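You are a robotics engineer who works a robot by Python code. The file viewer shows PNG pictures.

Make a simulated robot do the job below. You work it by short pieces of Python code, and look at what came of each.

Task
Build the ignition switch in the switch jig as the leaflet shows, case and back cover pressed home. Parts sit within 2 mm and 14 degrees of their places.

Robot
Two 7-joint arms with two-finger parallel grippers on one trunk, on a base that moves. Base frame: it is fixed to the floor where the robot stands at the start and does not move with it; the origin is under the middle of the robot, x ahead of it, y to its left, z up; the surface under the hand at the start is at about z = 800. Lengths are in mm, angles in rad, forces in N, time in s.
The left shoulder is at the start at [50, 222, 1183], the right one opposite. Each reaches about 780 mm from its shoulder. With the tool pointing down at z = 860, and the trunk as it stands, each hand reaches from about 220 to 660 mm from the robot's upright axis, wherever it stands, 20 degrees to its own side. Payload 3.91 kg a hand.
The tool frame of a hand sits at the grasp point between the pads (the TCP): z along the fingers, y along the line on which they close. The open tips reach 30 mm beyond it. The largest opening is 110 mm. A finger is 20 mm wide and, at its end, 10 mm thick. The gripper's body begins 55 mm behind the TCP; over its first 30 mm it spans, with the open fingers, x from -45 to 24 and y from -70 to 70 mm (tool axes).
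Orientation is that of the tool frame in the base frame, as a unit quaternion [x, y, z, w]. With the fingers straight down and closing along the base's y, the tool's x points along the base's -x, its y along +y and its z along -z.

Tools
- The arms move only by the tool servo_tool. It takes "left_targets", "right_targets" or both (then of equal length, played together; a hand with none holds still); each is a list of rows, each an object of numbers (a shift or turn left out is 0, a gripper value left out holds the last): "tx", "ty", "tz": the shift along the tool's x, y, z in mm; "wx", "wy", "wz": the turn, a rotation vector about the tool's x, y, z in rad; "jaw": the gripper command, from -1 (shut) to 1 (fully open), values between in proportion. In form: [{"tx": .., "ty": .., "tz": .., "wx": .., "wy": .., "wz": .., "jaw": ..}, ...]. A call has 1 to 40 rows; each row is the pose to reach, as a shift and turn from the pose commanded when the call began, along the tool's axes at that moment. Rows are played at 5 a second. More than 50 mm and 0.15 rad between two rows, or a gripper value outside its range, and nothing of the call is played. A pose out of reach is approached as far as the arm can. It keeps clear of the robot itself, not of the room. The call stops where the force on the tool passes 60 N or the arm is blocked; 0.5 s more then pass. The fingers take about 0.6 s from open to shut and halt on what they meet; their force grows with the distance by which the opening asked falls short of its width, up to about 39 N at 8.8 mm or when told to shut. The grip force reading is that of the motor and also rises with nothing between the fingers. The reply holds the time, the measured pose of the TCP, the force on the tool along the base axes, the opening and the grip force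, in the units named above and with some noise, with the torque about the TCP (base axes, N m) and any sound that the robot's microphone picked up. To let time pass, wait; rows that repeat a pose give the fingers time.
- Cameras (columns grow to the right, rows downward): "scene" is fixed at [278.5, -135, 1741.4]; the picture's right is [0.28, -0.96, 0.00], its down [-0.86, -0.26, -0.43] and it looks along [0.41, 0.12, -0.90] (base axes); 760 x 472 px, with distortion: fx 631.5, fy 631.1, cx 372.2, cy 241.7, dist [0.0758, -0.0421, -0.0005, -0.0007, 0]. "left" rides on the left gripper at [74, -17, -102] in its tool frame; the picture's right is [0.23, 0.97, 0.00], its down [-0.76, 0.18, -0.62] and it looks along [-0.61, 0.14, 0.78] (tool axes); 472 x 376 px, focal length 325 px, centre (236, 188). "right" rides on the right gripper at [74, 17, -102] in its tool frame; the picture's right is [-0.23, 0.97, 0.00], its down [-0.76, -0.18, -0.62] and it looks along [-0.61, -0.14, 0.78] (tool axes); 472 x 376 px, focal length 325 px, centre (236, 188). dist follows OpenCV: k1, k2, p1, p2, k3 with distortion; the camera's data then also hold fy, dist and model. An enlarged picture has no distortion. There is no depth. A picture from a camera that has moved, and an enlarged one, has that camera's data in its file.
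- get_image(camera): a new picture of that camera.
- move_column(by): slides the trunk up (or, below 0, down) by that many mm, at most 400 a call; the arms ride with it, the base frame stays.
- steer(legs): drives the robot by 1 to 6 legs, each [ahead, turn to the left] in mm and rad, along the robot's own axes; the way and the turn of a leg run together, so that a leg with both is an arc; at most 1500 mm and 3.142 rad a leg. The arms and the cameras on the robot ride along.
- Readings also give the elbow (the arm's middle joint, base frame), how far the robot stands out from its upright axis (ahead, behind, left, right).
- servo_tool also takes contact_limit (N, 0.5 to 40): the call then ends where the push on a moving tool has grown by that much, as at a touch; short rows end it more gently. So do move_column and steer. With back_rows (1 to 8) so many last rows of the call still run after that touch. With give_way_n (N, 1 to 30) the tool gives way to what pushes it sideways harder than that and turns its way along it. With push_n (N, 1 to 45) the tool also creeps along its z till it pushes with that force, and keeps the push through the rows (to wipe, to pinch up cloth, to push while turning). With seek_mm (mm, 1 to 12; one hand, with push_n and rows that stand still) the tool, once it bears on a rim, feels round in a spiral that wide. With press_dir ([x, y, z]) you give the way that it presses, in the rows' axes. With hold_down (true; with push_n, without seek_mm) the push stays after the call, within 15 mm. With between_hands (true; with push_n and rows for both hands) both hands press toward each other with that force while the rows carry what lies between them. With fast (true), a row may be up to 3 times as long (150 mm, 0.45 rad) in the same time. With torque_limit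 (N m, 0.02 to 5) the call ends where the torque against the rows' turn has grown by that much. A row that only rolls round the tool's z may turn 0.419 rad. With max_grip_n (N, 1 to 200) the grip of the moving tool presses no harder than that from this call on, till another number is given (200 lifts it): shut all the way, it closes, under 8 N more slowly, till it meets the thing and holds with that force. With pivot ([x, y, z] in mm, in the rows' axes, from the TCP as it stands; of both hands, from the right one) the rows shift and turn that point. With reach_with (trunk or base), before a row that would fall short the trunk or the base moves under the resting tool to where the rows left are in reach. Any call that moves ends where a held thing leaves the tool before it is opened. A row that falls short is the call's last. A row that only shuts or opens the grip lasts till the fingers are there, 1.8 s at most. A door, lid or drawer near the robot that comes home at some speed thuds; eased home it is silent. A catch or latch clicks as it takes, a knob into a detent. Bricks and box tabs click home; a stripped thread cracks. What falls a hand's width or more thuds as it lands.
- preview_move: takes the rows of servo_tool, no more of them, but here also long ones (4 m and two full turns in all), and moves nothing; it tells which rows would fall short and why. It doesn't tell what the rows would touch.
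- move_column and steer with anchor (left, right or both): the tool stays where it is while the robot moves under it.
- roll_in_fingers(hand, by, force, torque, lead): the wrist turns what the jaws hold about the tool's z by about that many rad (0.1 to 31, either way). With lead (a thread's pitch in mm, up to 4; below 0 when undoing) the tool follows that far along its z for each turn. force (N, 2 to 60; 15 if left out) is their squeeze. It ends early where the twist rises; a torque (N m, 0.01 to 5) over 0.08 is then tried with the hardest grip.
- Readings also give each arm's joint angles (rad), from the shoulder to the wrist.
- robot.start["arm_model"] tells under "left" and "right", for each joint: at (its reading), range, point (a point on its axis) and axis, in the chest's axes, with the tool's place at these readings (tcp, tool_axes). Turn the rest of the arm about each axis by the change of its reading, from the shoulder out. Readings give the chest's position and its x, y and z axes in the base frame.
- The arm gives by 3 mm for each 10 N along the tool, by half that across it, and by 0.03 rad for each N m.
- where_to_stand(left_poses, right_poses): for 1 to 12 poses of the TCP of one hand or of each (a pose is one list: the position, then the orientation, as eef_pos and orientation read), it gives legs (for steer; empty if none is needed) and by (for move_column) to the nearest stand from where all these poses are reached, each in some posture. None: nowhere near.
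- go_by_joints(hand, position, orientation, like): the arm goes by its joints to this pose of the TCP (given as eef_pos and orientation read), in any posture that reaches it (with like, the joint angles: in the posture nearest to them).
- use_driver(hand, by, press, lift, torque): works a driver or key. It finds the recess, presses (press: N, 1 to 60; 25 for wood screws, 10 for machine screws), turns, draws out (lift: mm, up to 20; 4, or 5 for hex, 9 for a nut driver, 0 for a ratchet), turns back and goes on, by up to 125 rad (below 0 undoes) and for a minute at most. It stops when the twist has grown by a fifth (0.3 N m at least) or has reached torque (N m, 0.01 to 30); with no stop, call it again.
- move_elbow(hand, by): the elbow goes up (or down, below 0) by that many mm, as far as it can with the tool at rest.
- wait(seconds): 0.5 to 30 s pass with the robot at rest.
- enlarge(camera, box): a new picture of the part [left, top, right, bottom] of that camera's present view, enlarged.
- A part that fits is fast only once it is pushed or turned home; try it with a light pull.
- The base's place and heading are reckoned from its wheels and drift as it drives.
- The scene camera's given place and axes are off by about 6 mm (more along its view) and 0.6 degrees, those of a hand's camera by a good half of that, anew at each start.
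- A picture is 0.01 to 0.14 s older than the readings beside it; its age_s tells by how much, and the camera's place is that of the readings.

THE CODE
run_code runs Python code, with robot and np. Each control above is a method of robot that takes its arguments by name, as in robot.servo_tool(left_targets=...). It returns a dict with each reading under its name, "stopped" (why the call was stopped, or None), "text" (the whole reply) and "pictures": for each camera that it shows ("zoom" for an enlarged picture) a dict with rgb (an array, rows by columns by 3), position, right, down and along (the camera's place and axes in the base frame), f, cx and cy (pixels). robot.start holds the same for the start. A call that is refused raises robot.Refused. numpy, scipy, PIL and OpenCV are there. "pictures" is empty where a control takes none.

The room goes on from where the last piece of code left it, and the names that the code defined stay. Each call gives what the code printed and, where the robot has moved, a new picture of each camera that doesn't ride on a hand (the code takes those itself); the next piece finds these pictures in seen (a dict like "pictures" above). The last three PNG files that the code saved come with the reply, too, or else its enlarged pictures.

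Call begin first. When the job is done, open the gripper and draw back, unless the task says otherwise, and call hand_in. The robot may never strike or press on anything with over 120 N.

Request:
begin()

```text
The code runs in /workdir/runs/start0.
time: 0.0
left_eef_pos: [307.2, 148.9, 1079.8]
left_orientation: [0.0, 1.0, 0.0, 0.0]
left_wrist_force: [-0.5, 0.2, 0.7]
left_moment: [-0.04, 0.03, 0.0]
left_opening: 110.1
left_gripper_force: 0.1
left_joint angles: [1.759, 0.84, -1.424, 2.279, 1.855, -1.703, 1.47]
left_elbow: [258.5, 429.5, 1226.4]
right_eef_pos: [368.9, -167.0, 1063.6]
right_orientation: [-0.001, 1.0, 0.001, 0.0]
right_wrist_force: [-0.7, 0.3, -0.1]
right_moment: [0.02, 0.01, 0.02]
right_opening: 110.2
right_gripper_force: 0.1
right_joint angles: [1.611, 0.838, -1.367, 2.086, -1.429, 1.761, -1.876]
right_elbow: [261.1, -429.4, 1196.3]
trunk travel left (down, up): [-425.0, 57.0]
robot x, y, heading: [-0.6, -0.8, -0.005]
stands out: [412.0, 293.0, 493.0, 494.0]
chest position: [-0.2, 0.1, 1182.9]
chest axes: [[1.0, 0.0, 0.0], [0.0, 1.0, 0.0], [0.0, 0.0, 1.0]]
at 0 s; pictures: scene
```

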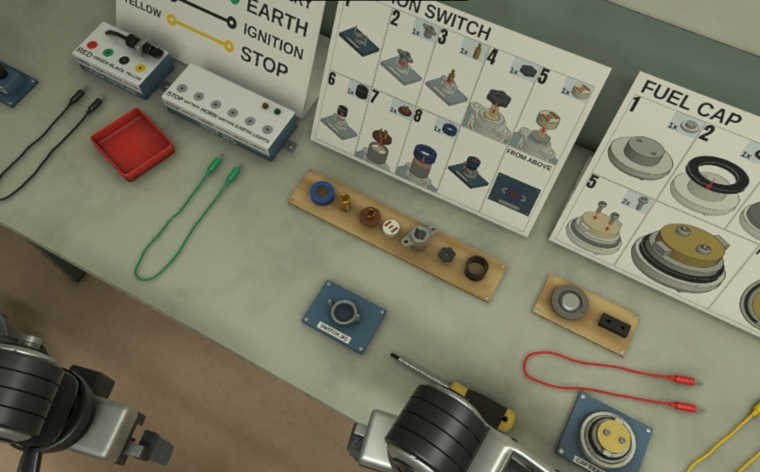

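```python
from PIL import Image
def save(p,name):
    Image.fromarray(p['rgb']).save(name)
r=robot.enlarge(camera='scene',box=[305,0,465,130]); save(r['pictures']['zoom'],'a.png')
print({k:v for k,v in r['pictures']['zoom'].items() if k!='rgb'}, r['pictures']['zoom']['rgb'].shape)
r=robot.enlarge(camera='scene',box=[450,30,620,170]); save(r['pictures']['zoom'],'b.png')
r=robot.enlarge(camera='scene',box=[305,70,465,200]); save(r['pictures']['zoom'],'c.png')
print(robot.start.keys())
print(robot.start['arm_model'])
```

```text
{'position': array([ 278.5, -135. , 1741.4]), 'right': array([ 0.2845, -0.9587,  0.    ]), 'down': array([-0.8643, -0.2565, -0.4326]), 'along': array([ 0.4147,  0.1231, -0.9016]), 'f': 2337.6, 'cx': 332.6, 'cy': 884.8, 'age_s': 0.037} (473, 760, 3)
dict_keys(['stopped', 'text', 'time', 'left_eef_pos', 'left_orientation', 'left_wrist_force', 'left_moment', 'left_opening', 'left_gripper_force', 'left_joint angles', 'left_elbow', 'right_eef_pos', 'right_orientation', 'right_wrist_force', 'right_moment', 'right_opening', 'right_gripper_force', 'right_joint angles', 'right_elbow', 'trunk travel left (down, up)', 'robot x, y, heading', 'stands out', 'chest position', 'chest axes', 'pictures', 'arm_model'])
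{'left': {'at': [1.75999, 0.83933, -1.42436, 2.2801, 1.85598, -1.70309, 1.46904], 'range': [[-1.15192, 2.96706], [-0.40143, 2.56563], [-2.56563, 2.56563], [0.03491, 2.51327], [-2.86234, 2.86234], [-2.00713, 2.00713], [-3.00197, 3.00197]], 'point': [[50.0, 157.8, 0.0], [50.0, 222.2, 0.0], [108.6, 288.7, 11.2], [259.1, 430.5, 43.0], [287.4, 342.3, 60.7], [307.1, 149.2, 86.6], [307.1, 149.2, 31.6]], 'axis': [[0.0, -1.0, 0.0], [-0.188, 0.0, 0.9822], [-0.656, -0.7442, -0.1256], [0.2927, -0.0975, -0.9512], [-0.1006, 0.9861, -0.132], [-0.9948, -0.1015, 0.0], [0.0, 0.0001, 1.0]], 'slides': [False, False, False, False, False, False, False], 'tcp': [307.1, 149.2, -103.4], 'tool_axes': [[-1.0, 0.0, 0.0], [0.0, 1.0, -0.0001], [0.0, -0.0001, -1.0]]}, 'right': {'at': [1.61094, 0.83723, -1.36572, 2.08532, -1.4289, 1.76051, -1.87658], 'range': [[-1.15192, 2.96706], [-0.40143, 2.56563], [-2.56563, 2.56563], [0.03491, 2.51327], [-2.86234, 2.86234], [-2.00713, 2.00713], [-3.00197, 3.00197]], 'point': [[50.0, -157.8, 0.0], [50.0, -222.2, 0.0], [109.7, -288.6, 2.4], [263.4, -430.2, 12.6], [309.5, -350.4, 32.8], [367.5, -167.1, 69.9], [367.5, -167.0, 14.9]], 'axis': [[0.0, -1.0, 0.0], [0.0401, 0.0, -0.9992], [0.6689, -0.7428, 0.0269], [-0.1904, -0.1363, 0.9722], [0.2963, 0.9361, 0.1893], [-0.9534, 0.3016, 0.001], [-0.0007, 0.0009, -1.0]], 'slides': [False, False, False, False, False, False, False], 'tcp': [367.4, -166.9, -120.1], 'tool_axes': [[-1.0, 0.0006, 0.0007], [0.0006, 1.0, 0.0009], [-0.0007, 0.0009, -1.0]]}}
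at 0 s; pictures: a.png, b.png, c.png
```

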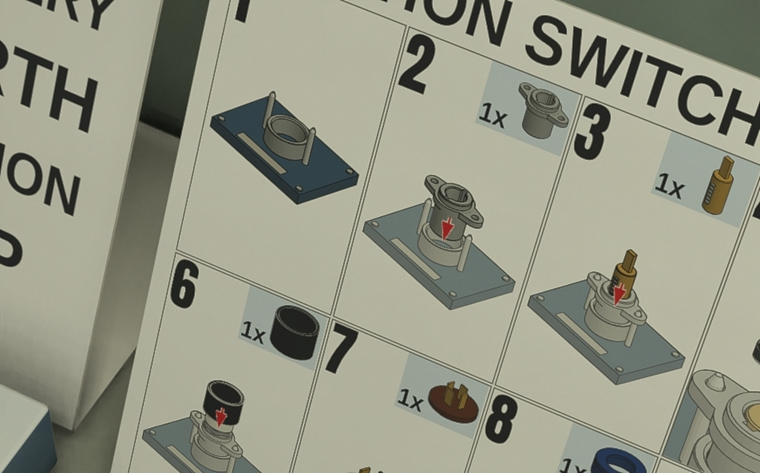

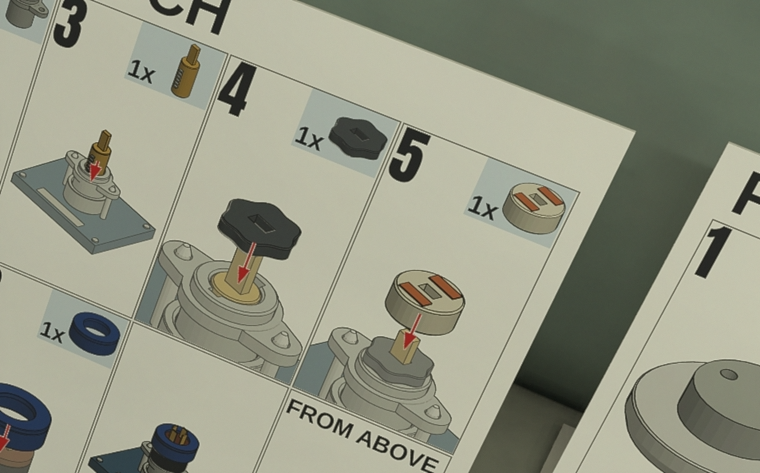

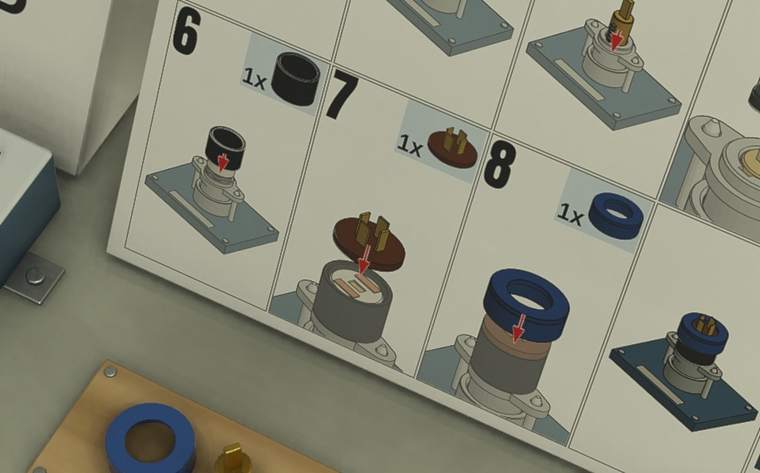

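```python
r=robot.enlarge(camera='scene',box=[440,130,570,240]); save(r['pictures']['zoom'],'a.png')
r=robot.enlarge(camera='scene',box=[285,165,515,305]); save(r['pictures']['zoom'],'b.png')
r=robot.enlarge(camera='scene',box=[285,275,410,360]); save(r['pictures']['zoom'],'c.png')
```

```text
at 0 s; pictures: a.png, b.png, c.png
```

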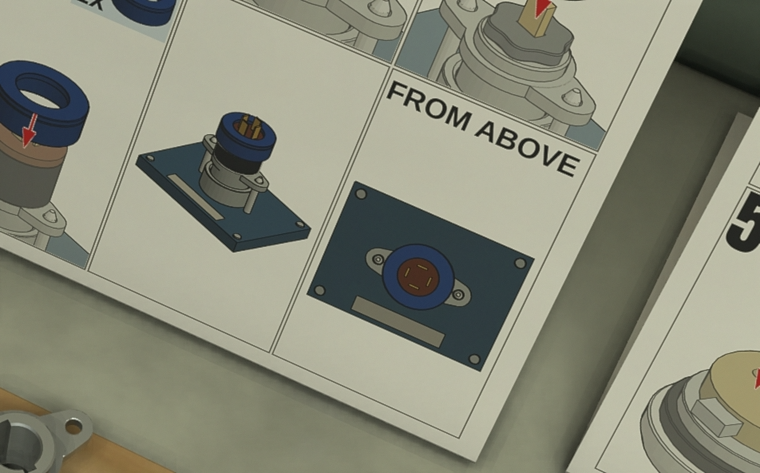

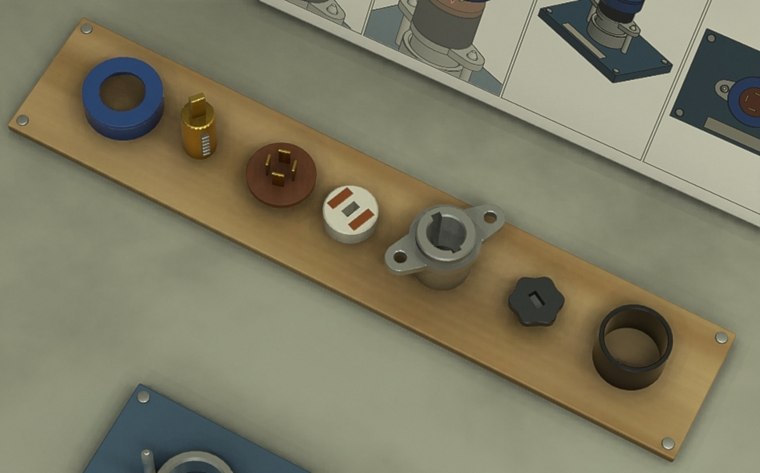

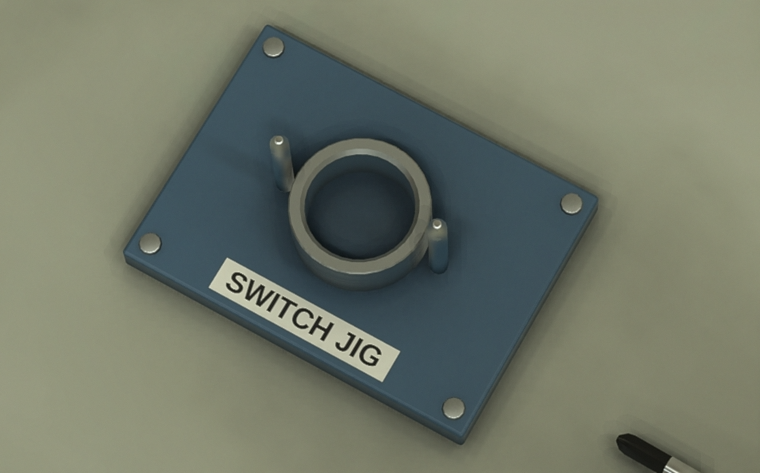

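```python
def zoom(cam,box,name,scale=1):
    r=robot.enlarge(camera=cam,box=box); p=r['pictures']['zoom']
    im=Image.fromarray(p['rgb'])
    if scale!=1: im=im.resize((int(im.width*scale),int(im.height*scale)),Image.LANCZOS)
    im.save(name); return p
zoom('scene',[372,10,442,95],'a.png',1.6)
zoom('scene',[418,30,498,115],'b.png',1.6)
zoom('scene',[465,55,545,150],'c.png',1.6)
```

```text
at 0 s; pictures: a.png, b.png, c.png
```

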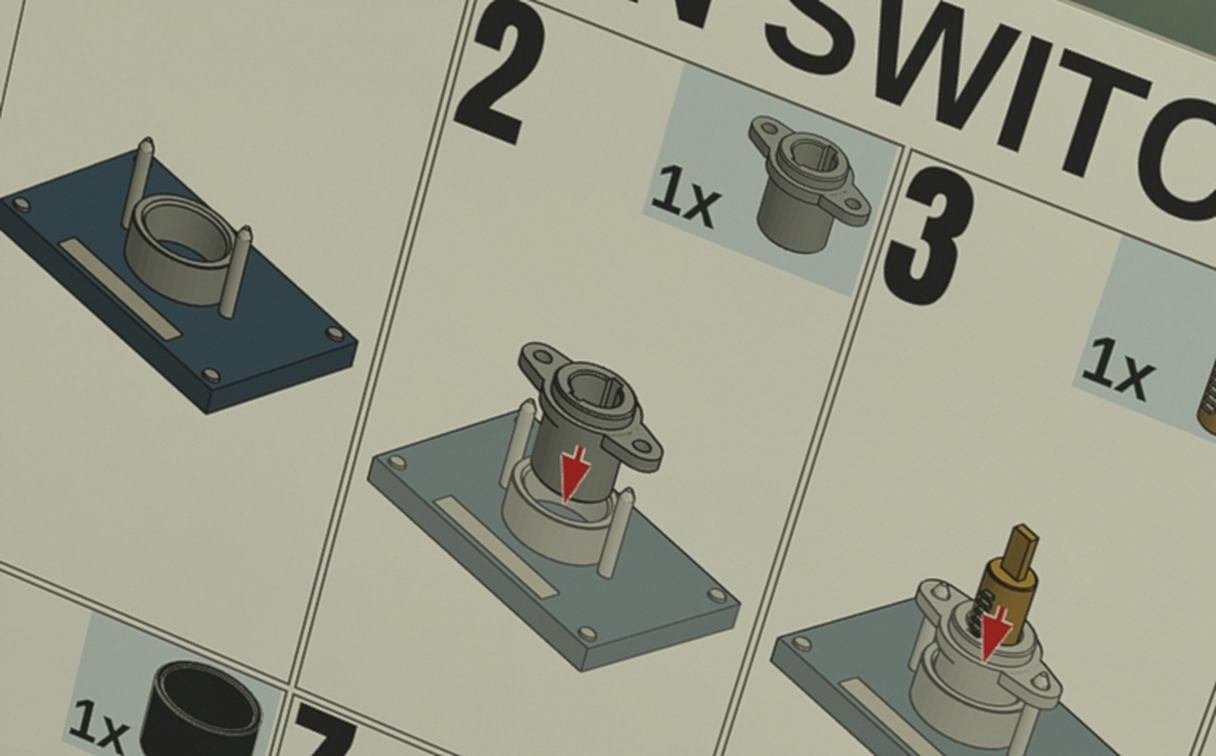

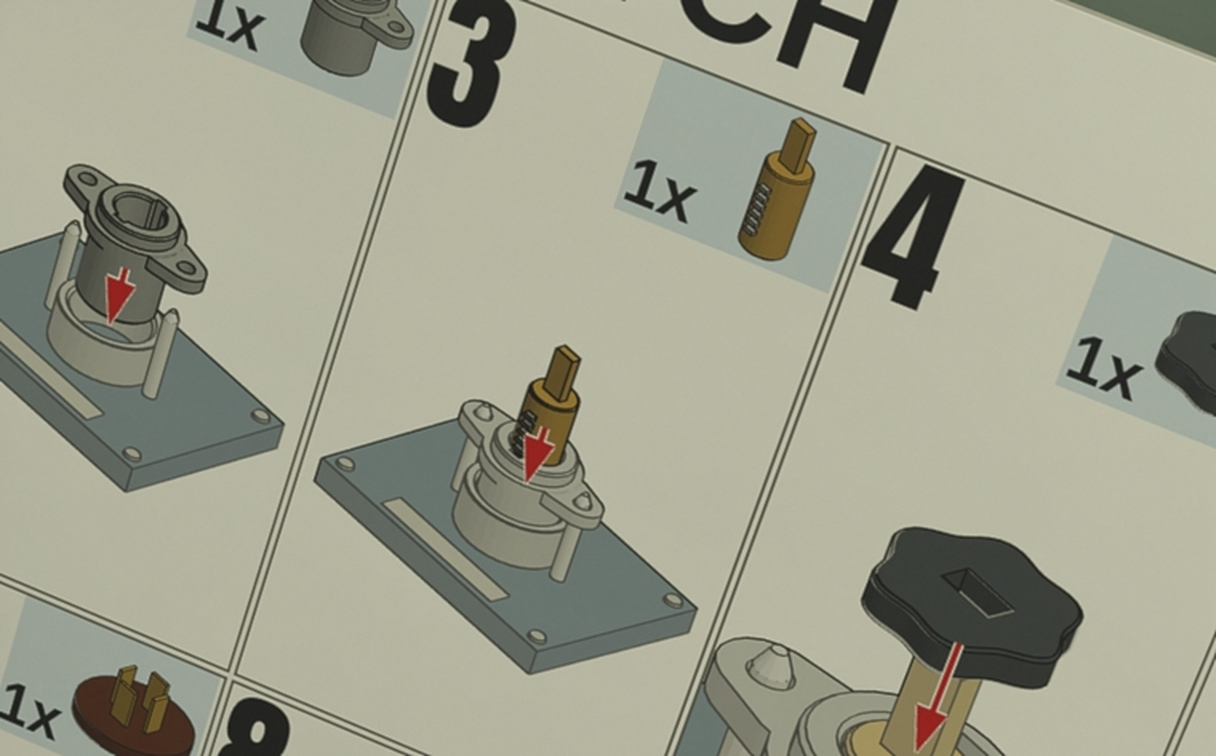

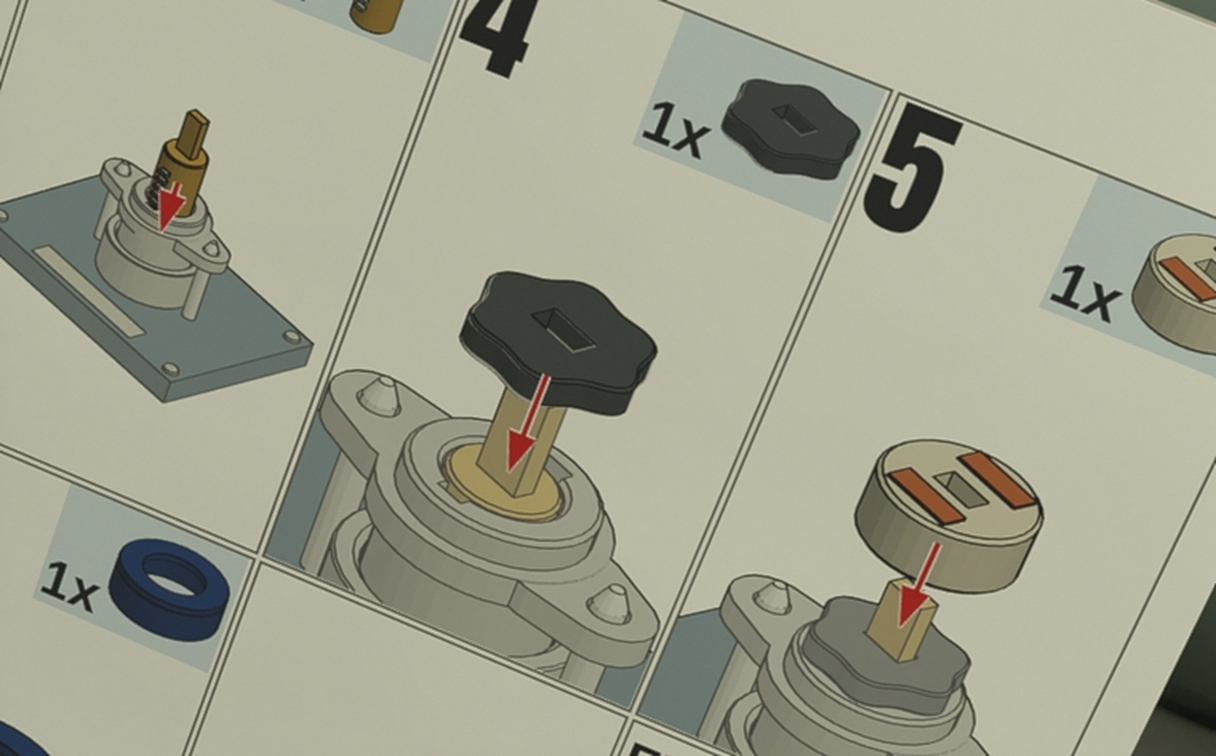

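```python
zoom('scene',[322,75,422,175],'a.png',1.6)
zoom('scene',[395,110,495,200],'b.png',1.6)
zoom('scene',[485,165,545,220],'c.png',1.6)
```

```text
at 0 s; pictures: a.png, b.png, c.png
```

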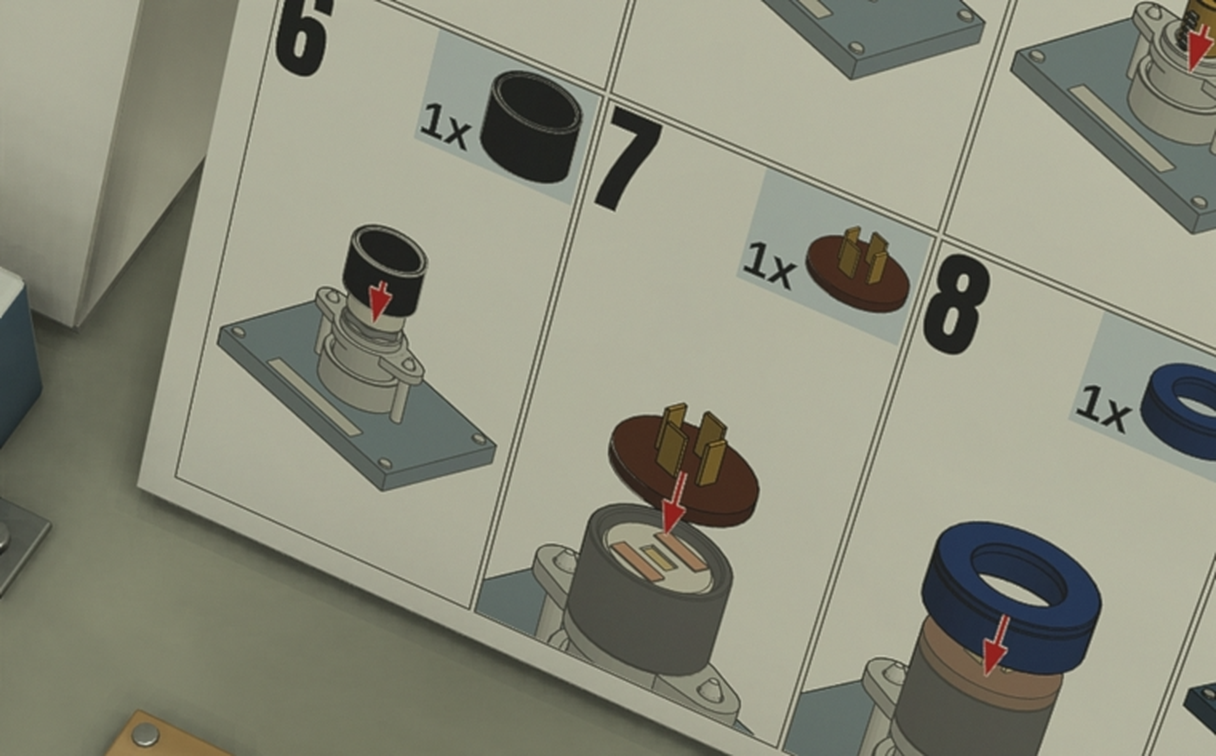

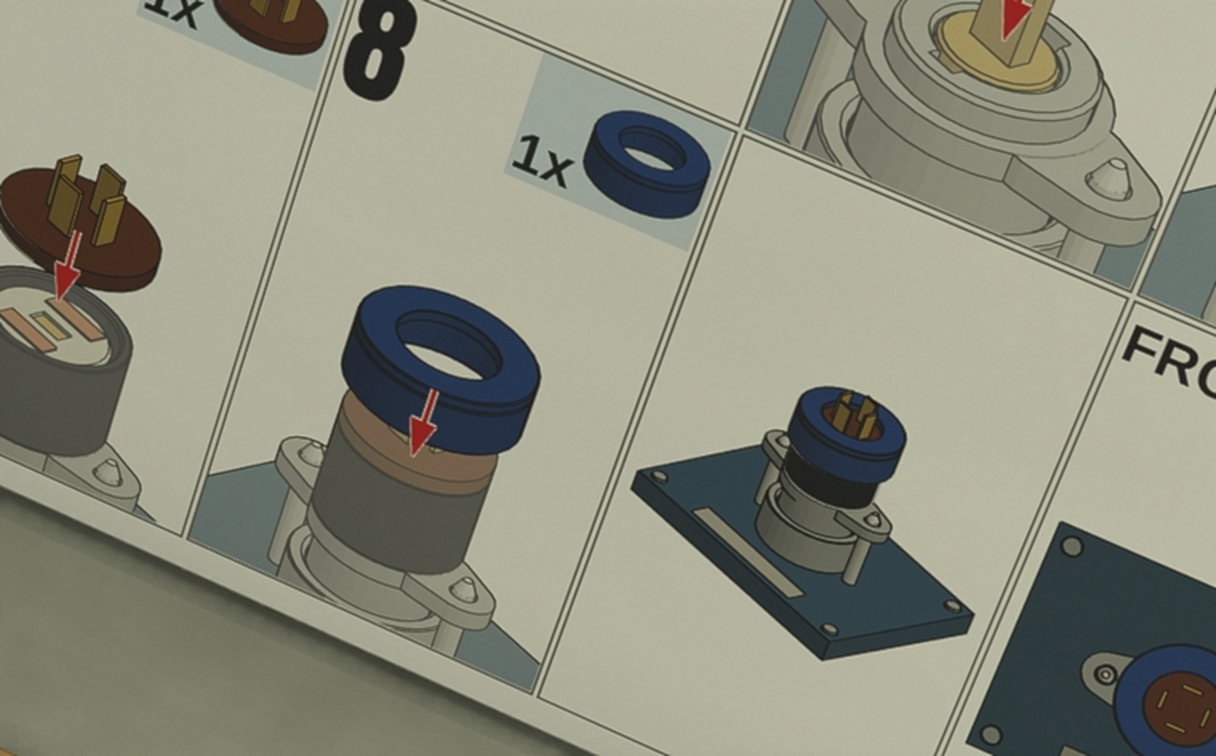

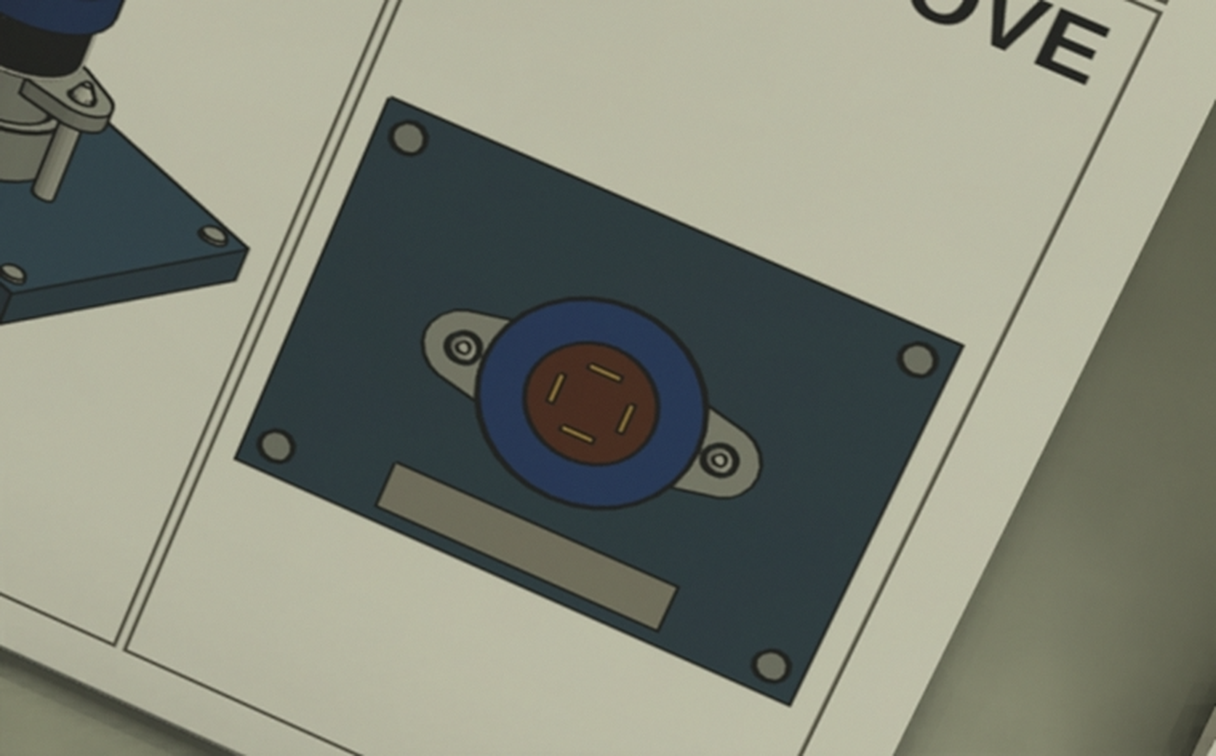

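```python
import cv2
from scipy.spatial.transform import Rotation as Rot
np.set_printoptions(precision=2,suppress=True,linewidth=160)
def ray(p,u,v):
    if 'dist' in p and p.get('dist') is not None:
        K=np.array([[p['f'],0,p['cx']],[0,p.get('fy',p['f']),p['cy']],[0,0,1]])
        x,y=cv2.undistortPoints(np.array([[[u,v]]],float),K,np.array(p['dist'],float))[0,0]
    else:
        x=(u-p['cx'])/p['f']; y=(v-p['cy'])/p['f']
    d=x*np.array(p['right'])+y*np.array(p['down'])+np.array(p['along'])
    return np.array(p['position'],float), d/np.linalg.norm(d)
def atz(p,u,v,z):
    o,d=ray(p,u,v); return o+d*(z-o[2])/d[2]
def proj(p,X):
    X=np.atleast_2d(X)-np.array(p['position'])
    x=X@np.array(p['right']); y=X@np.array(p['down']); z=X@np.array(p['along'])
    return np.stack([p['cx']+p['f']*x/z,p['cy']+p['f']*y/z],1)
S=robot.start['pictures']['scene']
print({k:v for k,v in S.items() if k!='rgb'})
for n,(u,v,z) in dict(cover=(322,190,818),plug=(345,199,830),term=(370,215,810),rotor=(391,226,815),hous=(420,235,838),cam=(447,254,810),case=(476,266,828),jig=(344,312,822),jigTL=(326,280,810),jigTR=(386,311,810),jigBL=(302,317,810),jigBR=(361,352,810),leafL=(311,141,800),leafR=(528,236,800),trayL=(289,203,805),trayR=(491,301,805)).items():
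    print(n,atz(S,u,v,z))
zoom('scene',[300,170,400,240],'a.png',1.6)
zoom('scene',[395,215,495,290],'b.png',1.6)
r=robot.get_image(camera='right'); save(r['pictures']['right'],'c.png')
print({k:v for k,v in r['pictures']['right'].items() if k!='rgb'})
```

```text
{'position': array([ 278.5, -135. , 1741.4]), 'right': array([ 0.28, -0.96,  0.  ]), 'down': array([-0.86, -0.26, -0.43]), 'along': array([ 0.41,  0.12, -0.9 ]), 'f': 631.5, 'cx': 372.2, 'cy': 241.7, 'fy': 631.1, 'dist': array([ 0.08, -0.04, -0.  , -0.  ,  0.  ]), 'model': 'radial', 'age_s': 0.037}
cover [771.89  99.74 818.  ]
plug [760.03  54.84 830.  ]
term [753.29   9.76 810.  ]
rotor [740.92 -30.03 815.  ]
hous [727.07 -81.34 838.  ]
cam [ 720.17 -130.25  810.  ]
case [ 704.4  -178.84  828.  ]
jig [574.56  -2.07 822.  ]
jigTL [621.3   43.31 810.  ]
jigTR [598.51 -62.36 810.  ]
jigBL [552.33  59.36 810.  ]
jigBR [525.33 -44.14 810.  ]
leafL [871.65 154.99 800.  ]
leafR [ 794.82 -250.56  800.  ]
trayL [738.81 148.41 805.  ]
trayR [ 663.22 -215.31  805.  ]
{'position': array([ 293.5, -151.1, 1164.5]), 'right': array([ 0.23,  0.97, -0.  ]), 'down': array([ 0.76, -0.18,  0.62]), 'along': array([ 0.61, -0.14, -0.78]), 'f': 325.0, 'cx': 236.0, 'cy': 188.0, 'age_s': 0.038}
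at 0 s; pictures: a.png, b.png, c.png
```

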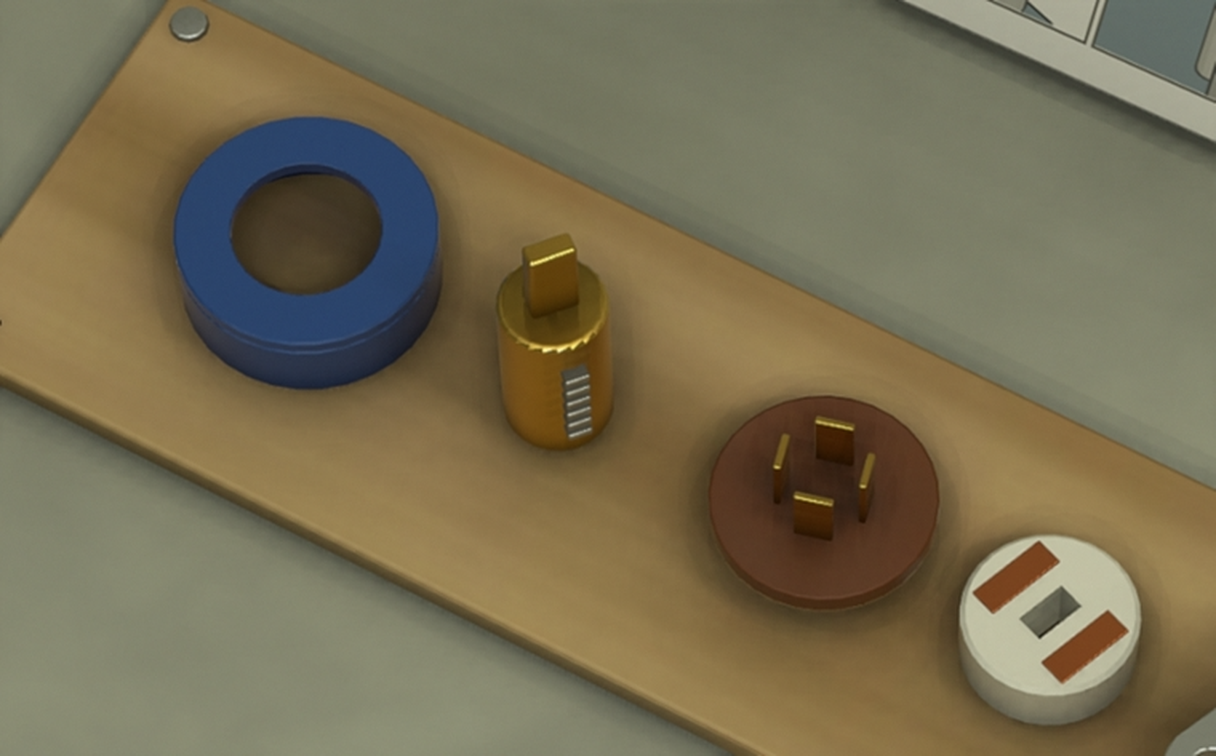

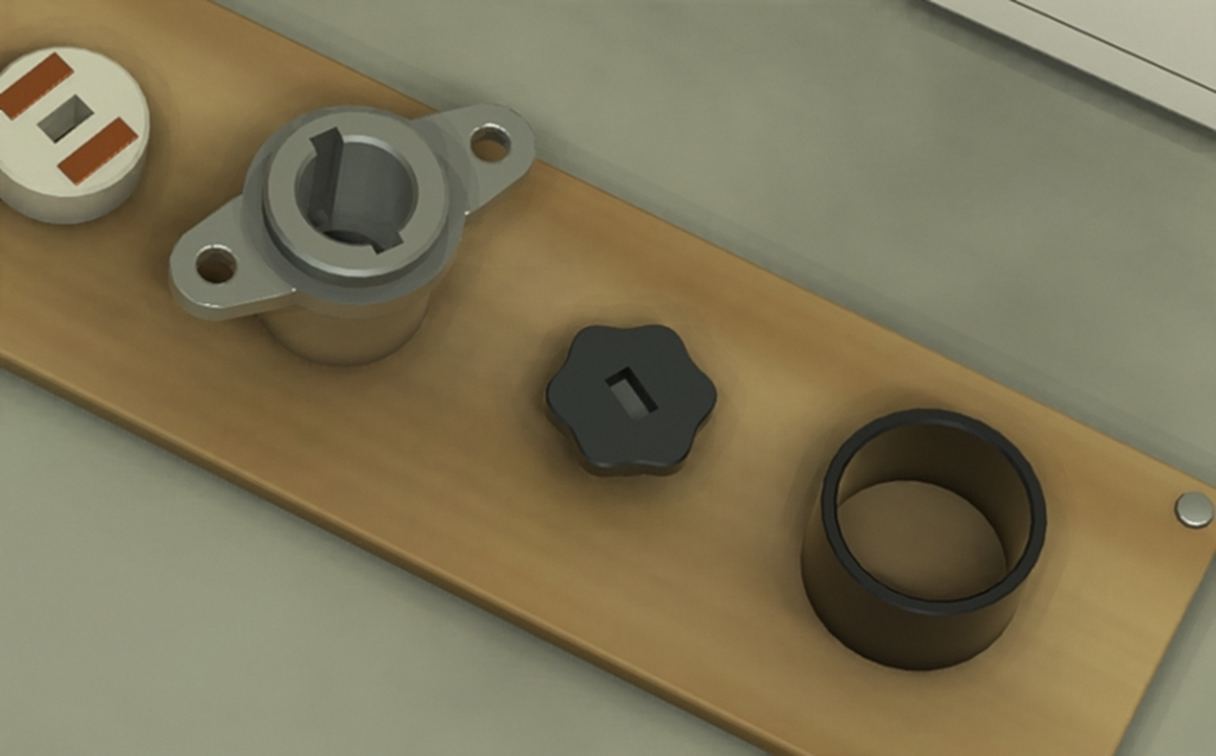

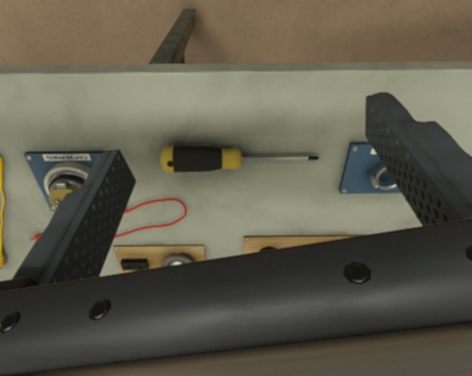

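```python
for uv in [(0,222),(200,333),(350,418)]:
    print(atz(S,*uv,800))
R_=r['pictures']['right']
for uv in [(0,72),(236,66),(470,63)]:
    print(atz(R_,*uv,800))
print('leg',atz(R_,188,12,0), atz(S,78,278,0))
r2=robot.get_image(camera='left'); save(r2['pictures']['left'],'a.png')
def Rdown(yaw):
    # yaw: rotation about base z from the standard down pose
    return Rot.from_euler('z',yaw)*Rot.from_quat([0,1,0,0])
def pose(p,yaw): return list(map(float,p))+list(map(float,Rdown(yaw).as_quat()))
P=[pose([772,100,840],-0.22),pose([704,-179,840],-0.22),pose([575,-2,860],-0.22),pose([575,-2,950],-0.22),pose([772,100,950],-0.22)]
print(robot.where_to_stand(right_poses=P)['text'])
print(robot.where_to_stand(left_poses=P)['text'])
```

```text
[571.88 589.62 800.  ]
[487.01 202.76 800.  ]
[430.15 -56.42 800.  ]
[ 354.58 -436.25  800.  ]
[ 408.09 -178.13  800.  ]
[463.3   72.55 800.  ]
leg [ 459.09 -348.33    0.  ] [720.48 896.28   0.  ]
legs: [[0.0, 0.644], [375.0, 0.0], [0.0, -0.644]]
by: 0.0
legs: [[0.0, -0.321], [237.2, 0.0], [0.0, -0.202]]
by: 0.0
at 0 s; pictures: scene, a.png
```

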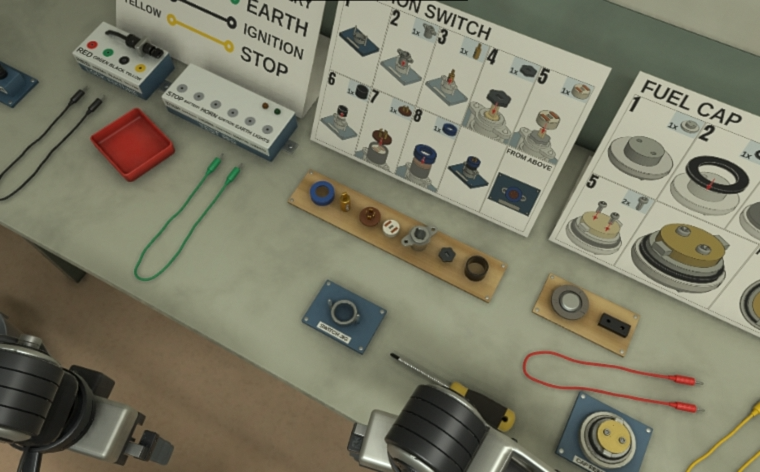

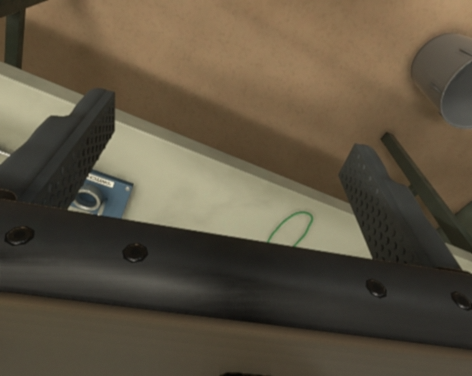

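```python
last=dict(robot.start)
def upd(r):
    global last
    if 'right_eef_pos' in r: last=r
    return r
def cur(h,r=None):
    r=r or last
    return np.array(r[h+'_eef_pos'],float), Rot.from_quat(r[h+'_orientation'])
def rows_to(h,p1,R1=None,step=35,astep=0.12,jaw=None,hold=1,frm=None):
    p0,R0=frm if frm is not None else cur(h)
    if R1 is None: R1=R0
    d=R0.inv().apply(np.array(p1,float)-p0); w=(R0.inv()*R1).as_rotvec()
    n=int(max(1,np.ceil(np.linalg.norm(d)/step),np.ceil(np.linalg.norm(w)/astep)))
    rows=[]
    for i in list(range(1,n+1))+[n]*hold:
        s=i/n
        row=dict(tx=d[0]*s,ty=d[1]*s,tz=d[2]*s,wx=w[0]*s,wy=w[1]*s,wz=w[2]*s)
        row={k:float(v) for k,v in row.items()}
        if jaw is not None: row['jaw']=float(jaw)
        rows.append(row)
    return rows
def yawof(R):
    return (R*Rot.from_quat([0,1,0,0]).inv()).as_rotvec()
def show(h,r=None):
    r=r or last
    p,R=cur(h,r)
    print(h,'p',p,'rv(deg)',np.degrees(yawof(R)),'F',r[h+'_wrist_force'],'M',r[h+'_moment'],'open',r[h+'_opening'],'gf',r[h+'_gripper_force'],'stop',r['stopped'],'t',r['time'])
def move(h,p1,R1=None,step=35,astep=0.12,jaw=None,hold=1,quiet=False,**kw):
    rows=rows_to(h,p1,R1,step,astep,jaw,hold)
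    r=upd(robot.servo_tool(**{h+'_targets':rows},**kw))
    if not quiet or r['stopped']: show(h)
    return r
for i in range(4):
    r=upd(robot.wait(seconds=0.5)); show('left'); show('right')
p,R=cur('left')
r=move('left',p,R*Rot.from_rotvec([0,0.8,0]))
print(r['text'])
r2=robot.get_image(camera='left'); L=r2['pictures']['left']; save(L,'a.png')
print({k:v for k,v in L.items() if k!='rgb'}); print(r2.keys())
```

```text
left p [ 307.3  148.9 1079.8] rv(deg) [0. 0. 0.] F [0.1, -0.7, -0.4] M [0.02, -0.02, 0.01] open 110.1 gf 0.1 stop None t 0.5
right p [ 368.9 -167.  1063.6] rv(deg) [0.11 0.   0.11] F [-0.8, -0.4, 0.5] M [0.01, -0.03, 0.04] open 110.2 gf 0.1 stop None t 0.5
left p [ 307.3  148.9 1079.8] rv(deg) [0. 0. 0.] F [0.2, 0.1, 0.1] M [0.0, 0.01, 0.01] open 110.1 gf 0.2 stop None t 1.0
right p [ 368.9 -167.  1063.6] rv(deg) [0.11 0.   0.11] F [-0.4, 0.2, -0.8] M [-0.01, -0.01, 0.02] open 110.2 gf 0.0 stop None t 1.0
left p [ 307.2  148.9 1079.8] rv(deg) [0. 0. 0.] F [-0.7, -0.4, 0.0] M [0.01, 0.0, -0.04] open 110.1 gf 0.1 stop None t 1.5
right p [ 368.9 -167.  1063.6] rv(deg) [0.11 0.   0.11] F [0.4, 0.8, 0.7] M [0.0, 0.0, 0.01] open 110.2 gf 0.0 stop None t 1.5
left p [ 307.3  148.9 1079.8] rv(deg) [0. 0. 0.] F [0.1, 0.4, 0.7] M [0.0, -0.02, -0.03] open 110.1 gf 0.0 stop None t 2.0
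right p [ 368.9 -167.  1063.6] rv(deg) [0.11 0.   0.11] F [0.1, 0.0, 0.5] M [-0.01, 0.02, 0.03] open 110.2 gf 0.2 stop None t 2.0
left p [ 306.8  150.3 1080.5] rv(deg) [-0.24 45.9   0.  ] F [-0.5, -0.8, 0.1] M [0.0, 0.0, -0.01] open 110.1 gf 0.0 stop None t 3.9
time: 3.9
left_eef_pos: [306.8, 150.3, 1080.5]
left_orientation: [0.0, 0.921, -0.002, -0.39]
left_wrist_force: [-0.5, -0.8, 0.1]
left_moment: [0.0, 0.0, -0.01]
left_opening: 110.1
left_gripper_force: 0.0
left_joint angles: [1.63, 0.689, -1.559, 1.775, 2.379, -1.936, 1.246]
left_elbow: [293.4, 393.9, 1200.3]
right_eef_pos: [368.8, -166.9, 1063.8]
right_orientation: [-0.001, 1.0, 0.001, 0.0]
right_wrist_force: [0.5, 0.0, -0.9]
right_moment: [0.0, 0.01, 0.02]
right_opening: 110.2
right_gripper_force: 0.0
right_joint angles: [1.607, 0.838, -1.368, 2.087, -1.433, 1.758, -1.876]
right_elbow: [262.5, -430.8, 1196.5]
left joints allow a turn about the tool's z of: [4.189, -2.269]
trunk travel left (down, up): [-425.0, 57.0]
robot x, y, heading: [-0.6, -0.8, -0.005]
stands out: [498.0, 293.0, 456.0, 494.0]
chest position: [-0.9, -0.3, 1184.8]
chest axes: [[1.0, 0.0, 0.0002], [0.0, 1.0, -0.0001], [-0.0002, 0.0001, 1.0]]
{'position': array([ 327.6,  133. , 1203.2]), 'right': array([-0.16,  0.97,  0.16]), 'down': array([ 0.98,  0.18, -0.12]), 'along': array([-0.14,  0.14, -0.98]), 'f': 325.0, 'cx': 236.0, 'cy': 188.0, 'age_s': 0.029}
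dict_keys(['stopped', 'text', 'taken', 'pictures'])
at 4 s; pictures: scene, a.png
```

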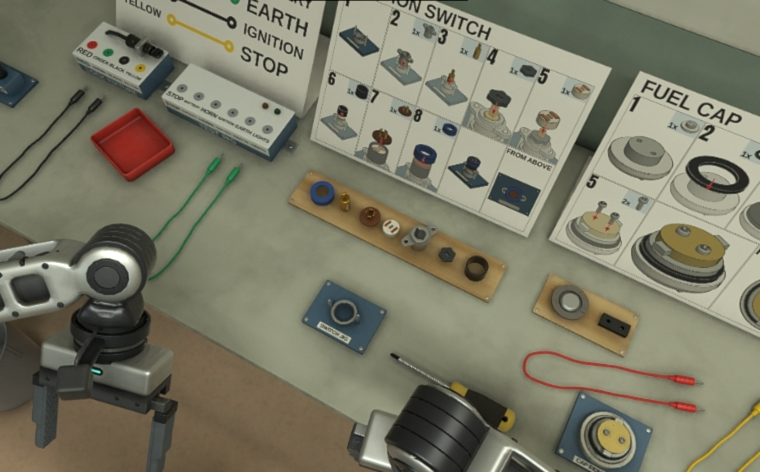

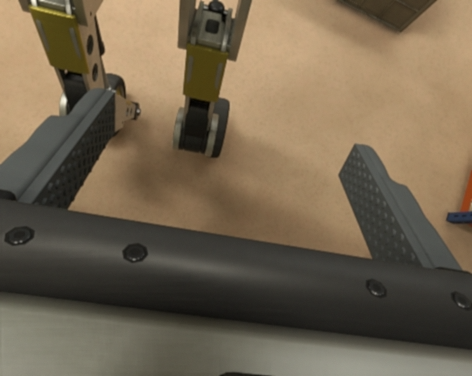

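```python
print('wheel',atz(L,200,155,80),atz(L,135,115,30),atz(L,225,140,80))
print('bucket',atz(seen['scene'],30,370,250),atz(seen['scene'],30,370,0))
print('shelf',atz(L,450,218,0))
r=move('left',[307,149,1080],Rdown(0))
r2=robot.get_image(camera='left'); L=r2['pictures']['left']
print('bucket',atz(L,413,65,0),atz(L,445,100,300))
save(L,'a.png')
```

```text
wheel [ 71.62 144.76  80.  ] [ -38.21 -108.64   30.  ] [  0.36 222.25  80.  ]
bucket [416.49 741.85 250.  ] [439.62 888.84   0.  ]
shelf [ 112.16 1211.56    0.  ]
left p [ 307.8  147.7 1080.2] rv(deg) [0.23 0.   0.  ] F [-0.1, 0.8, -0.1] M [-0.01, 0.02, 0.0] open 110.1 gf 0.0 stop None t 5.9
bucket [462.76 834.84   0.  ] [471.59 799.89 300.  ]
at 6 s; pictures: scene, a.png
```

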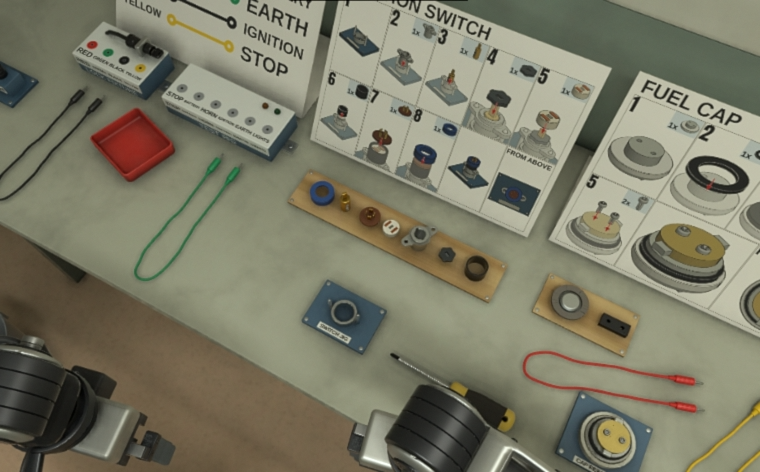

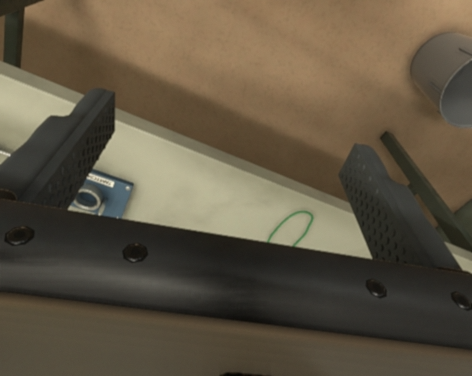

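```python
r=upd(robot.steer(legs=[[0,0.70],[335,0],[0,-0.912]]))
print(r['text'])
```

```text
time: 12.5
left_eef_pos: [592.6, 294.2, 1079.4]
left_orientation: [0.106, 0.994, 0.002, 0.0]
left_wrist_force: [0.3, -0.2, 0.4]
left_moment: [0.01, -0.01, 0.03]
left_opening: 110.1
left_gripper_force: 0.0
left_joint angles: [1.826, 0.834, -1.494, 2.278, 1.874, -1.663, 1.463]
left_elbow: [598.8, 578.0, 1236.2]
right_eef_pos: [584.2, -24.1, 1062.6]
right_orientation: [0.107, 0.994, 0.001, -0.001]
right_wrist_force: [0.4, 0.7, 0.1]
right_moment: [0.01, -0.02, 0.0]
right_opening: 110.2
right_gripper_force: 0.1
right_joint angles: [1.613, 0.838, -1.363, 2.086, -1.426, 1.763, -1.876]
right_elbow: [424.2, -262.9, 1193.7]
trunk travel left (down, up): [-424.0, 58.0]
robot x, y, heading: [264.2, 212.9, -0.212]
stands out: [412.0, 293.0, 490.0, 494.0]
chest position: [260.3, 215.3, 1182.5]
chest axes: [[0.9775, -0.2108, 0.0], [0.2108, 0.9775, 0.0001], [0.0, -0.0001, 1.0]]
at 13 s; pictures: scene
```

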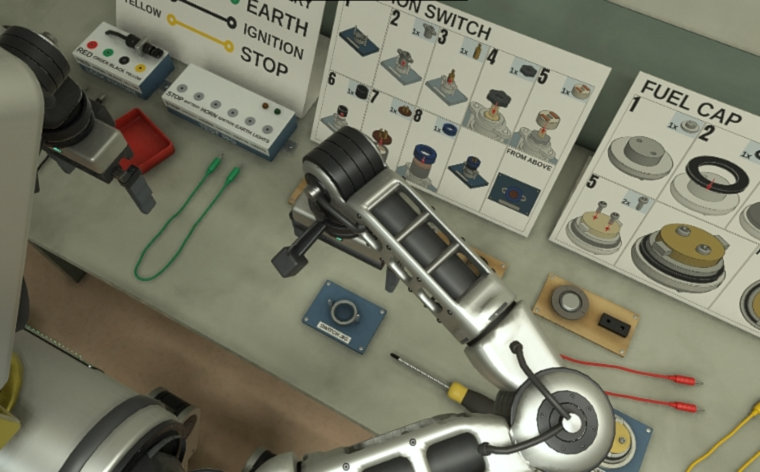

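```python
Y0=-0.215
r=move('right',[590,-5,960],Rdown(Y0))
print(r['text'])
def snap(h,name=None,scale=2):
    p=robot.get_image(camera=h)['pictures'][h]
    if name:
        im=Image.fromarray(p['rgb']); im.resize((int(im.width*scale),int(im.height*scale)),Image.LANCZOS).save(name)
    return p
P=snap('right','a.png')
Z=zoom('right',[136,0,336,160],'b.png',2)
print(Z['rgb'].shape,{k:repr(v) for k,v in Z.items() if k!='rgb'})
print([float(x) for x in Z['right']],[float(x) for x in Z['position']])
```

```text
right p [591.4  -7.2 960.2] rv(deg) [  0.     0.11 -12.29] F [-0.3, 0.4, -0.5] M [-0.01, 0.02, -0.02] open 110.2 gf 0.0 stop None t 13.7
time: 13.7
left_eef_pos: [592.6, 294.2, 1079.4]
left_orientation: [0.105, 0.994, 0.002, 0.0]
left_wrist_force: [-0.3, -0.1, 0.0]
left_moment: [0.02, 0.0, -0.02]
left_opening: 110.1
left_gripper_force: 0.1
left_joint angles: [1.827, 0.834, -1.494, 2.278, 1.874, -1.663, 1.463]
left_elbow: [598.8, 578.0, 1236.2]
right_eef_pos: [591.4, -7.2, 960.2]
right_orientation: [0.107, 0.994, 0.0, -0.001]
right_wrist_force: [-0.3, 0.4, -0.5]
right_moment: [-0.01, 0.02, -0.02]
right_opening: 110.2
right_gripper_force: 0.0
right_joint angles: [1.407, 0.785, -1.496, 2.084, -1.689, 1.592, -1.847]
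right_elbow: [437.5, -251.1, 1148.2]
right joints allow a turn about the tool's z of: [4.887, -1.047]
trunk travel left (down, up): [-424.0, 58.0]
robot x, y, heading: [264.2, 212.9, -0.212]
stands out: [415.0, 293.0, 490.0, 479.0]
chest position: [260.2, 215.4, 1182.5]
chest axes: [[0.9775, -0.2111, 0.0001], [0.2111, 0.9775, 0.0], [-0.0001, 0.0, 1.0]]
(376, 472, 3) {'position': 'array([ 522.6,   26.5, 1062.2])', 'right': 'array([ 0.43,  0.9 , -0.  ])', 'down': 'array([ 0.71, -0.34,  0.62])', 'along': 'array([ 0.56, -0.27, -0.78])', 'f': '763.7', 'cx': '236.0', 'cy': '441.8', 'age_s': '0.031'}
[0.4285, 0.9036, -0.0004] [522.6, 26.5, 1062.2]
at 14 s; pictures: scene, a.png, b.png
```

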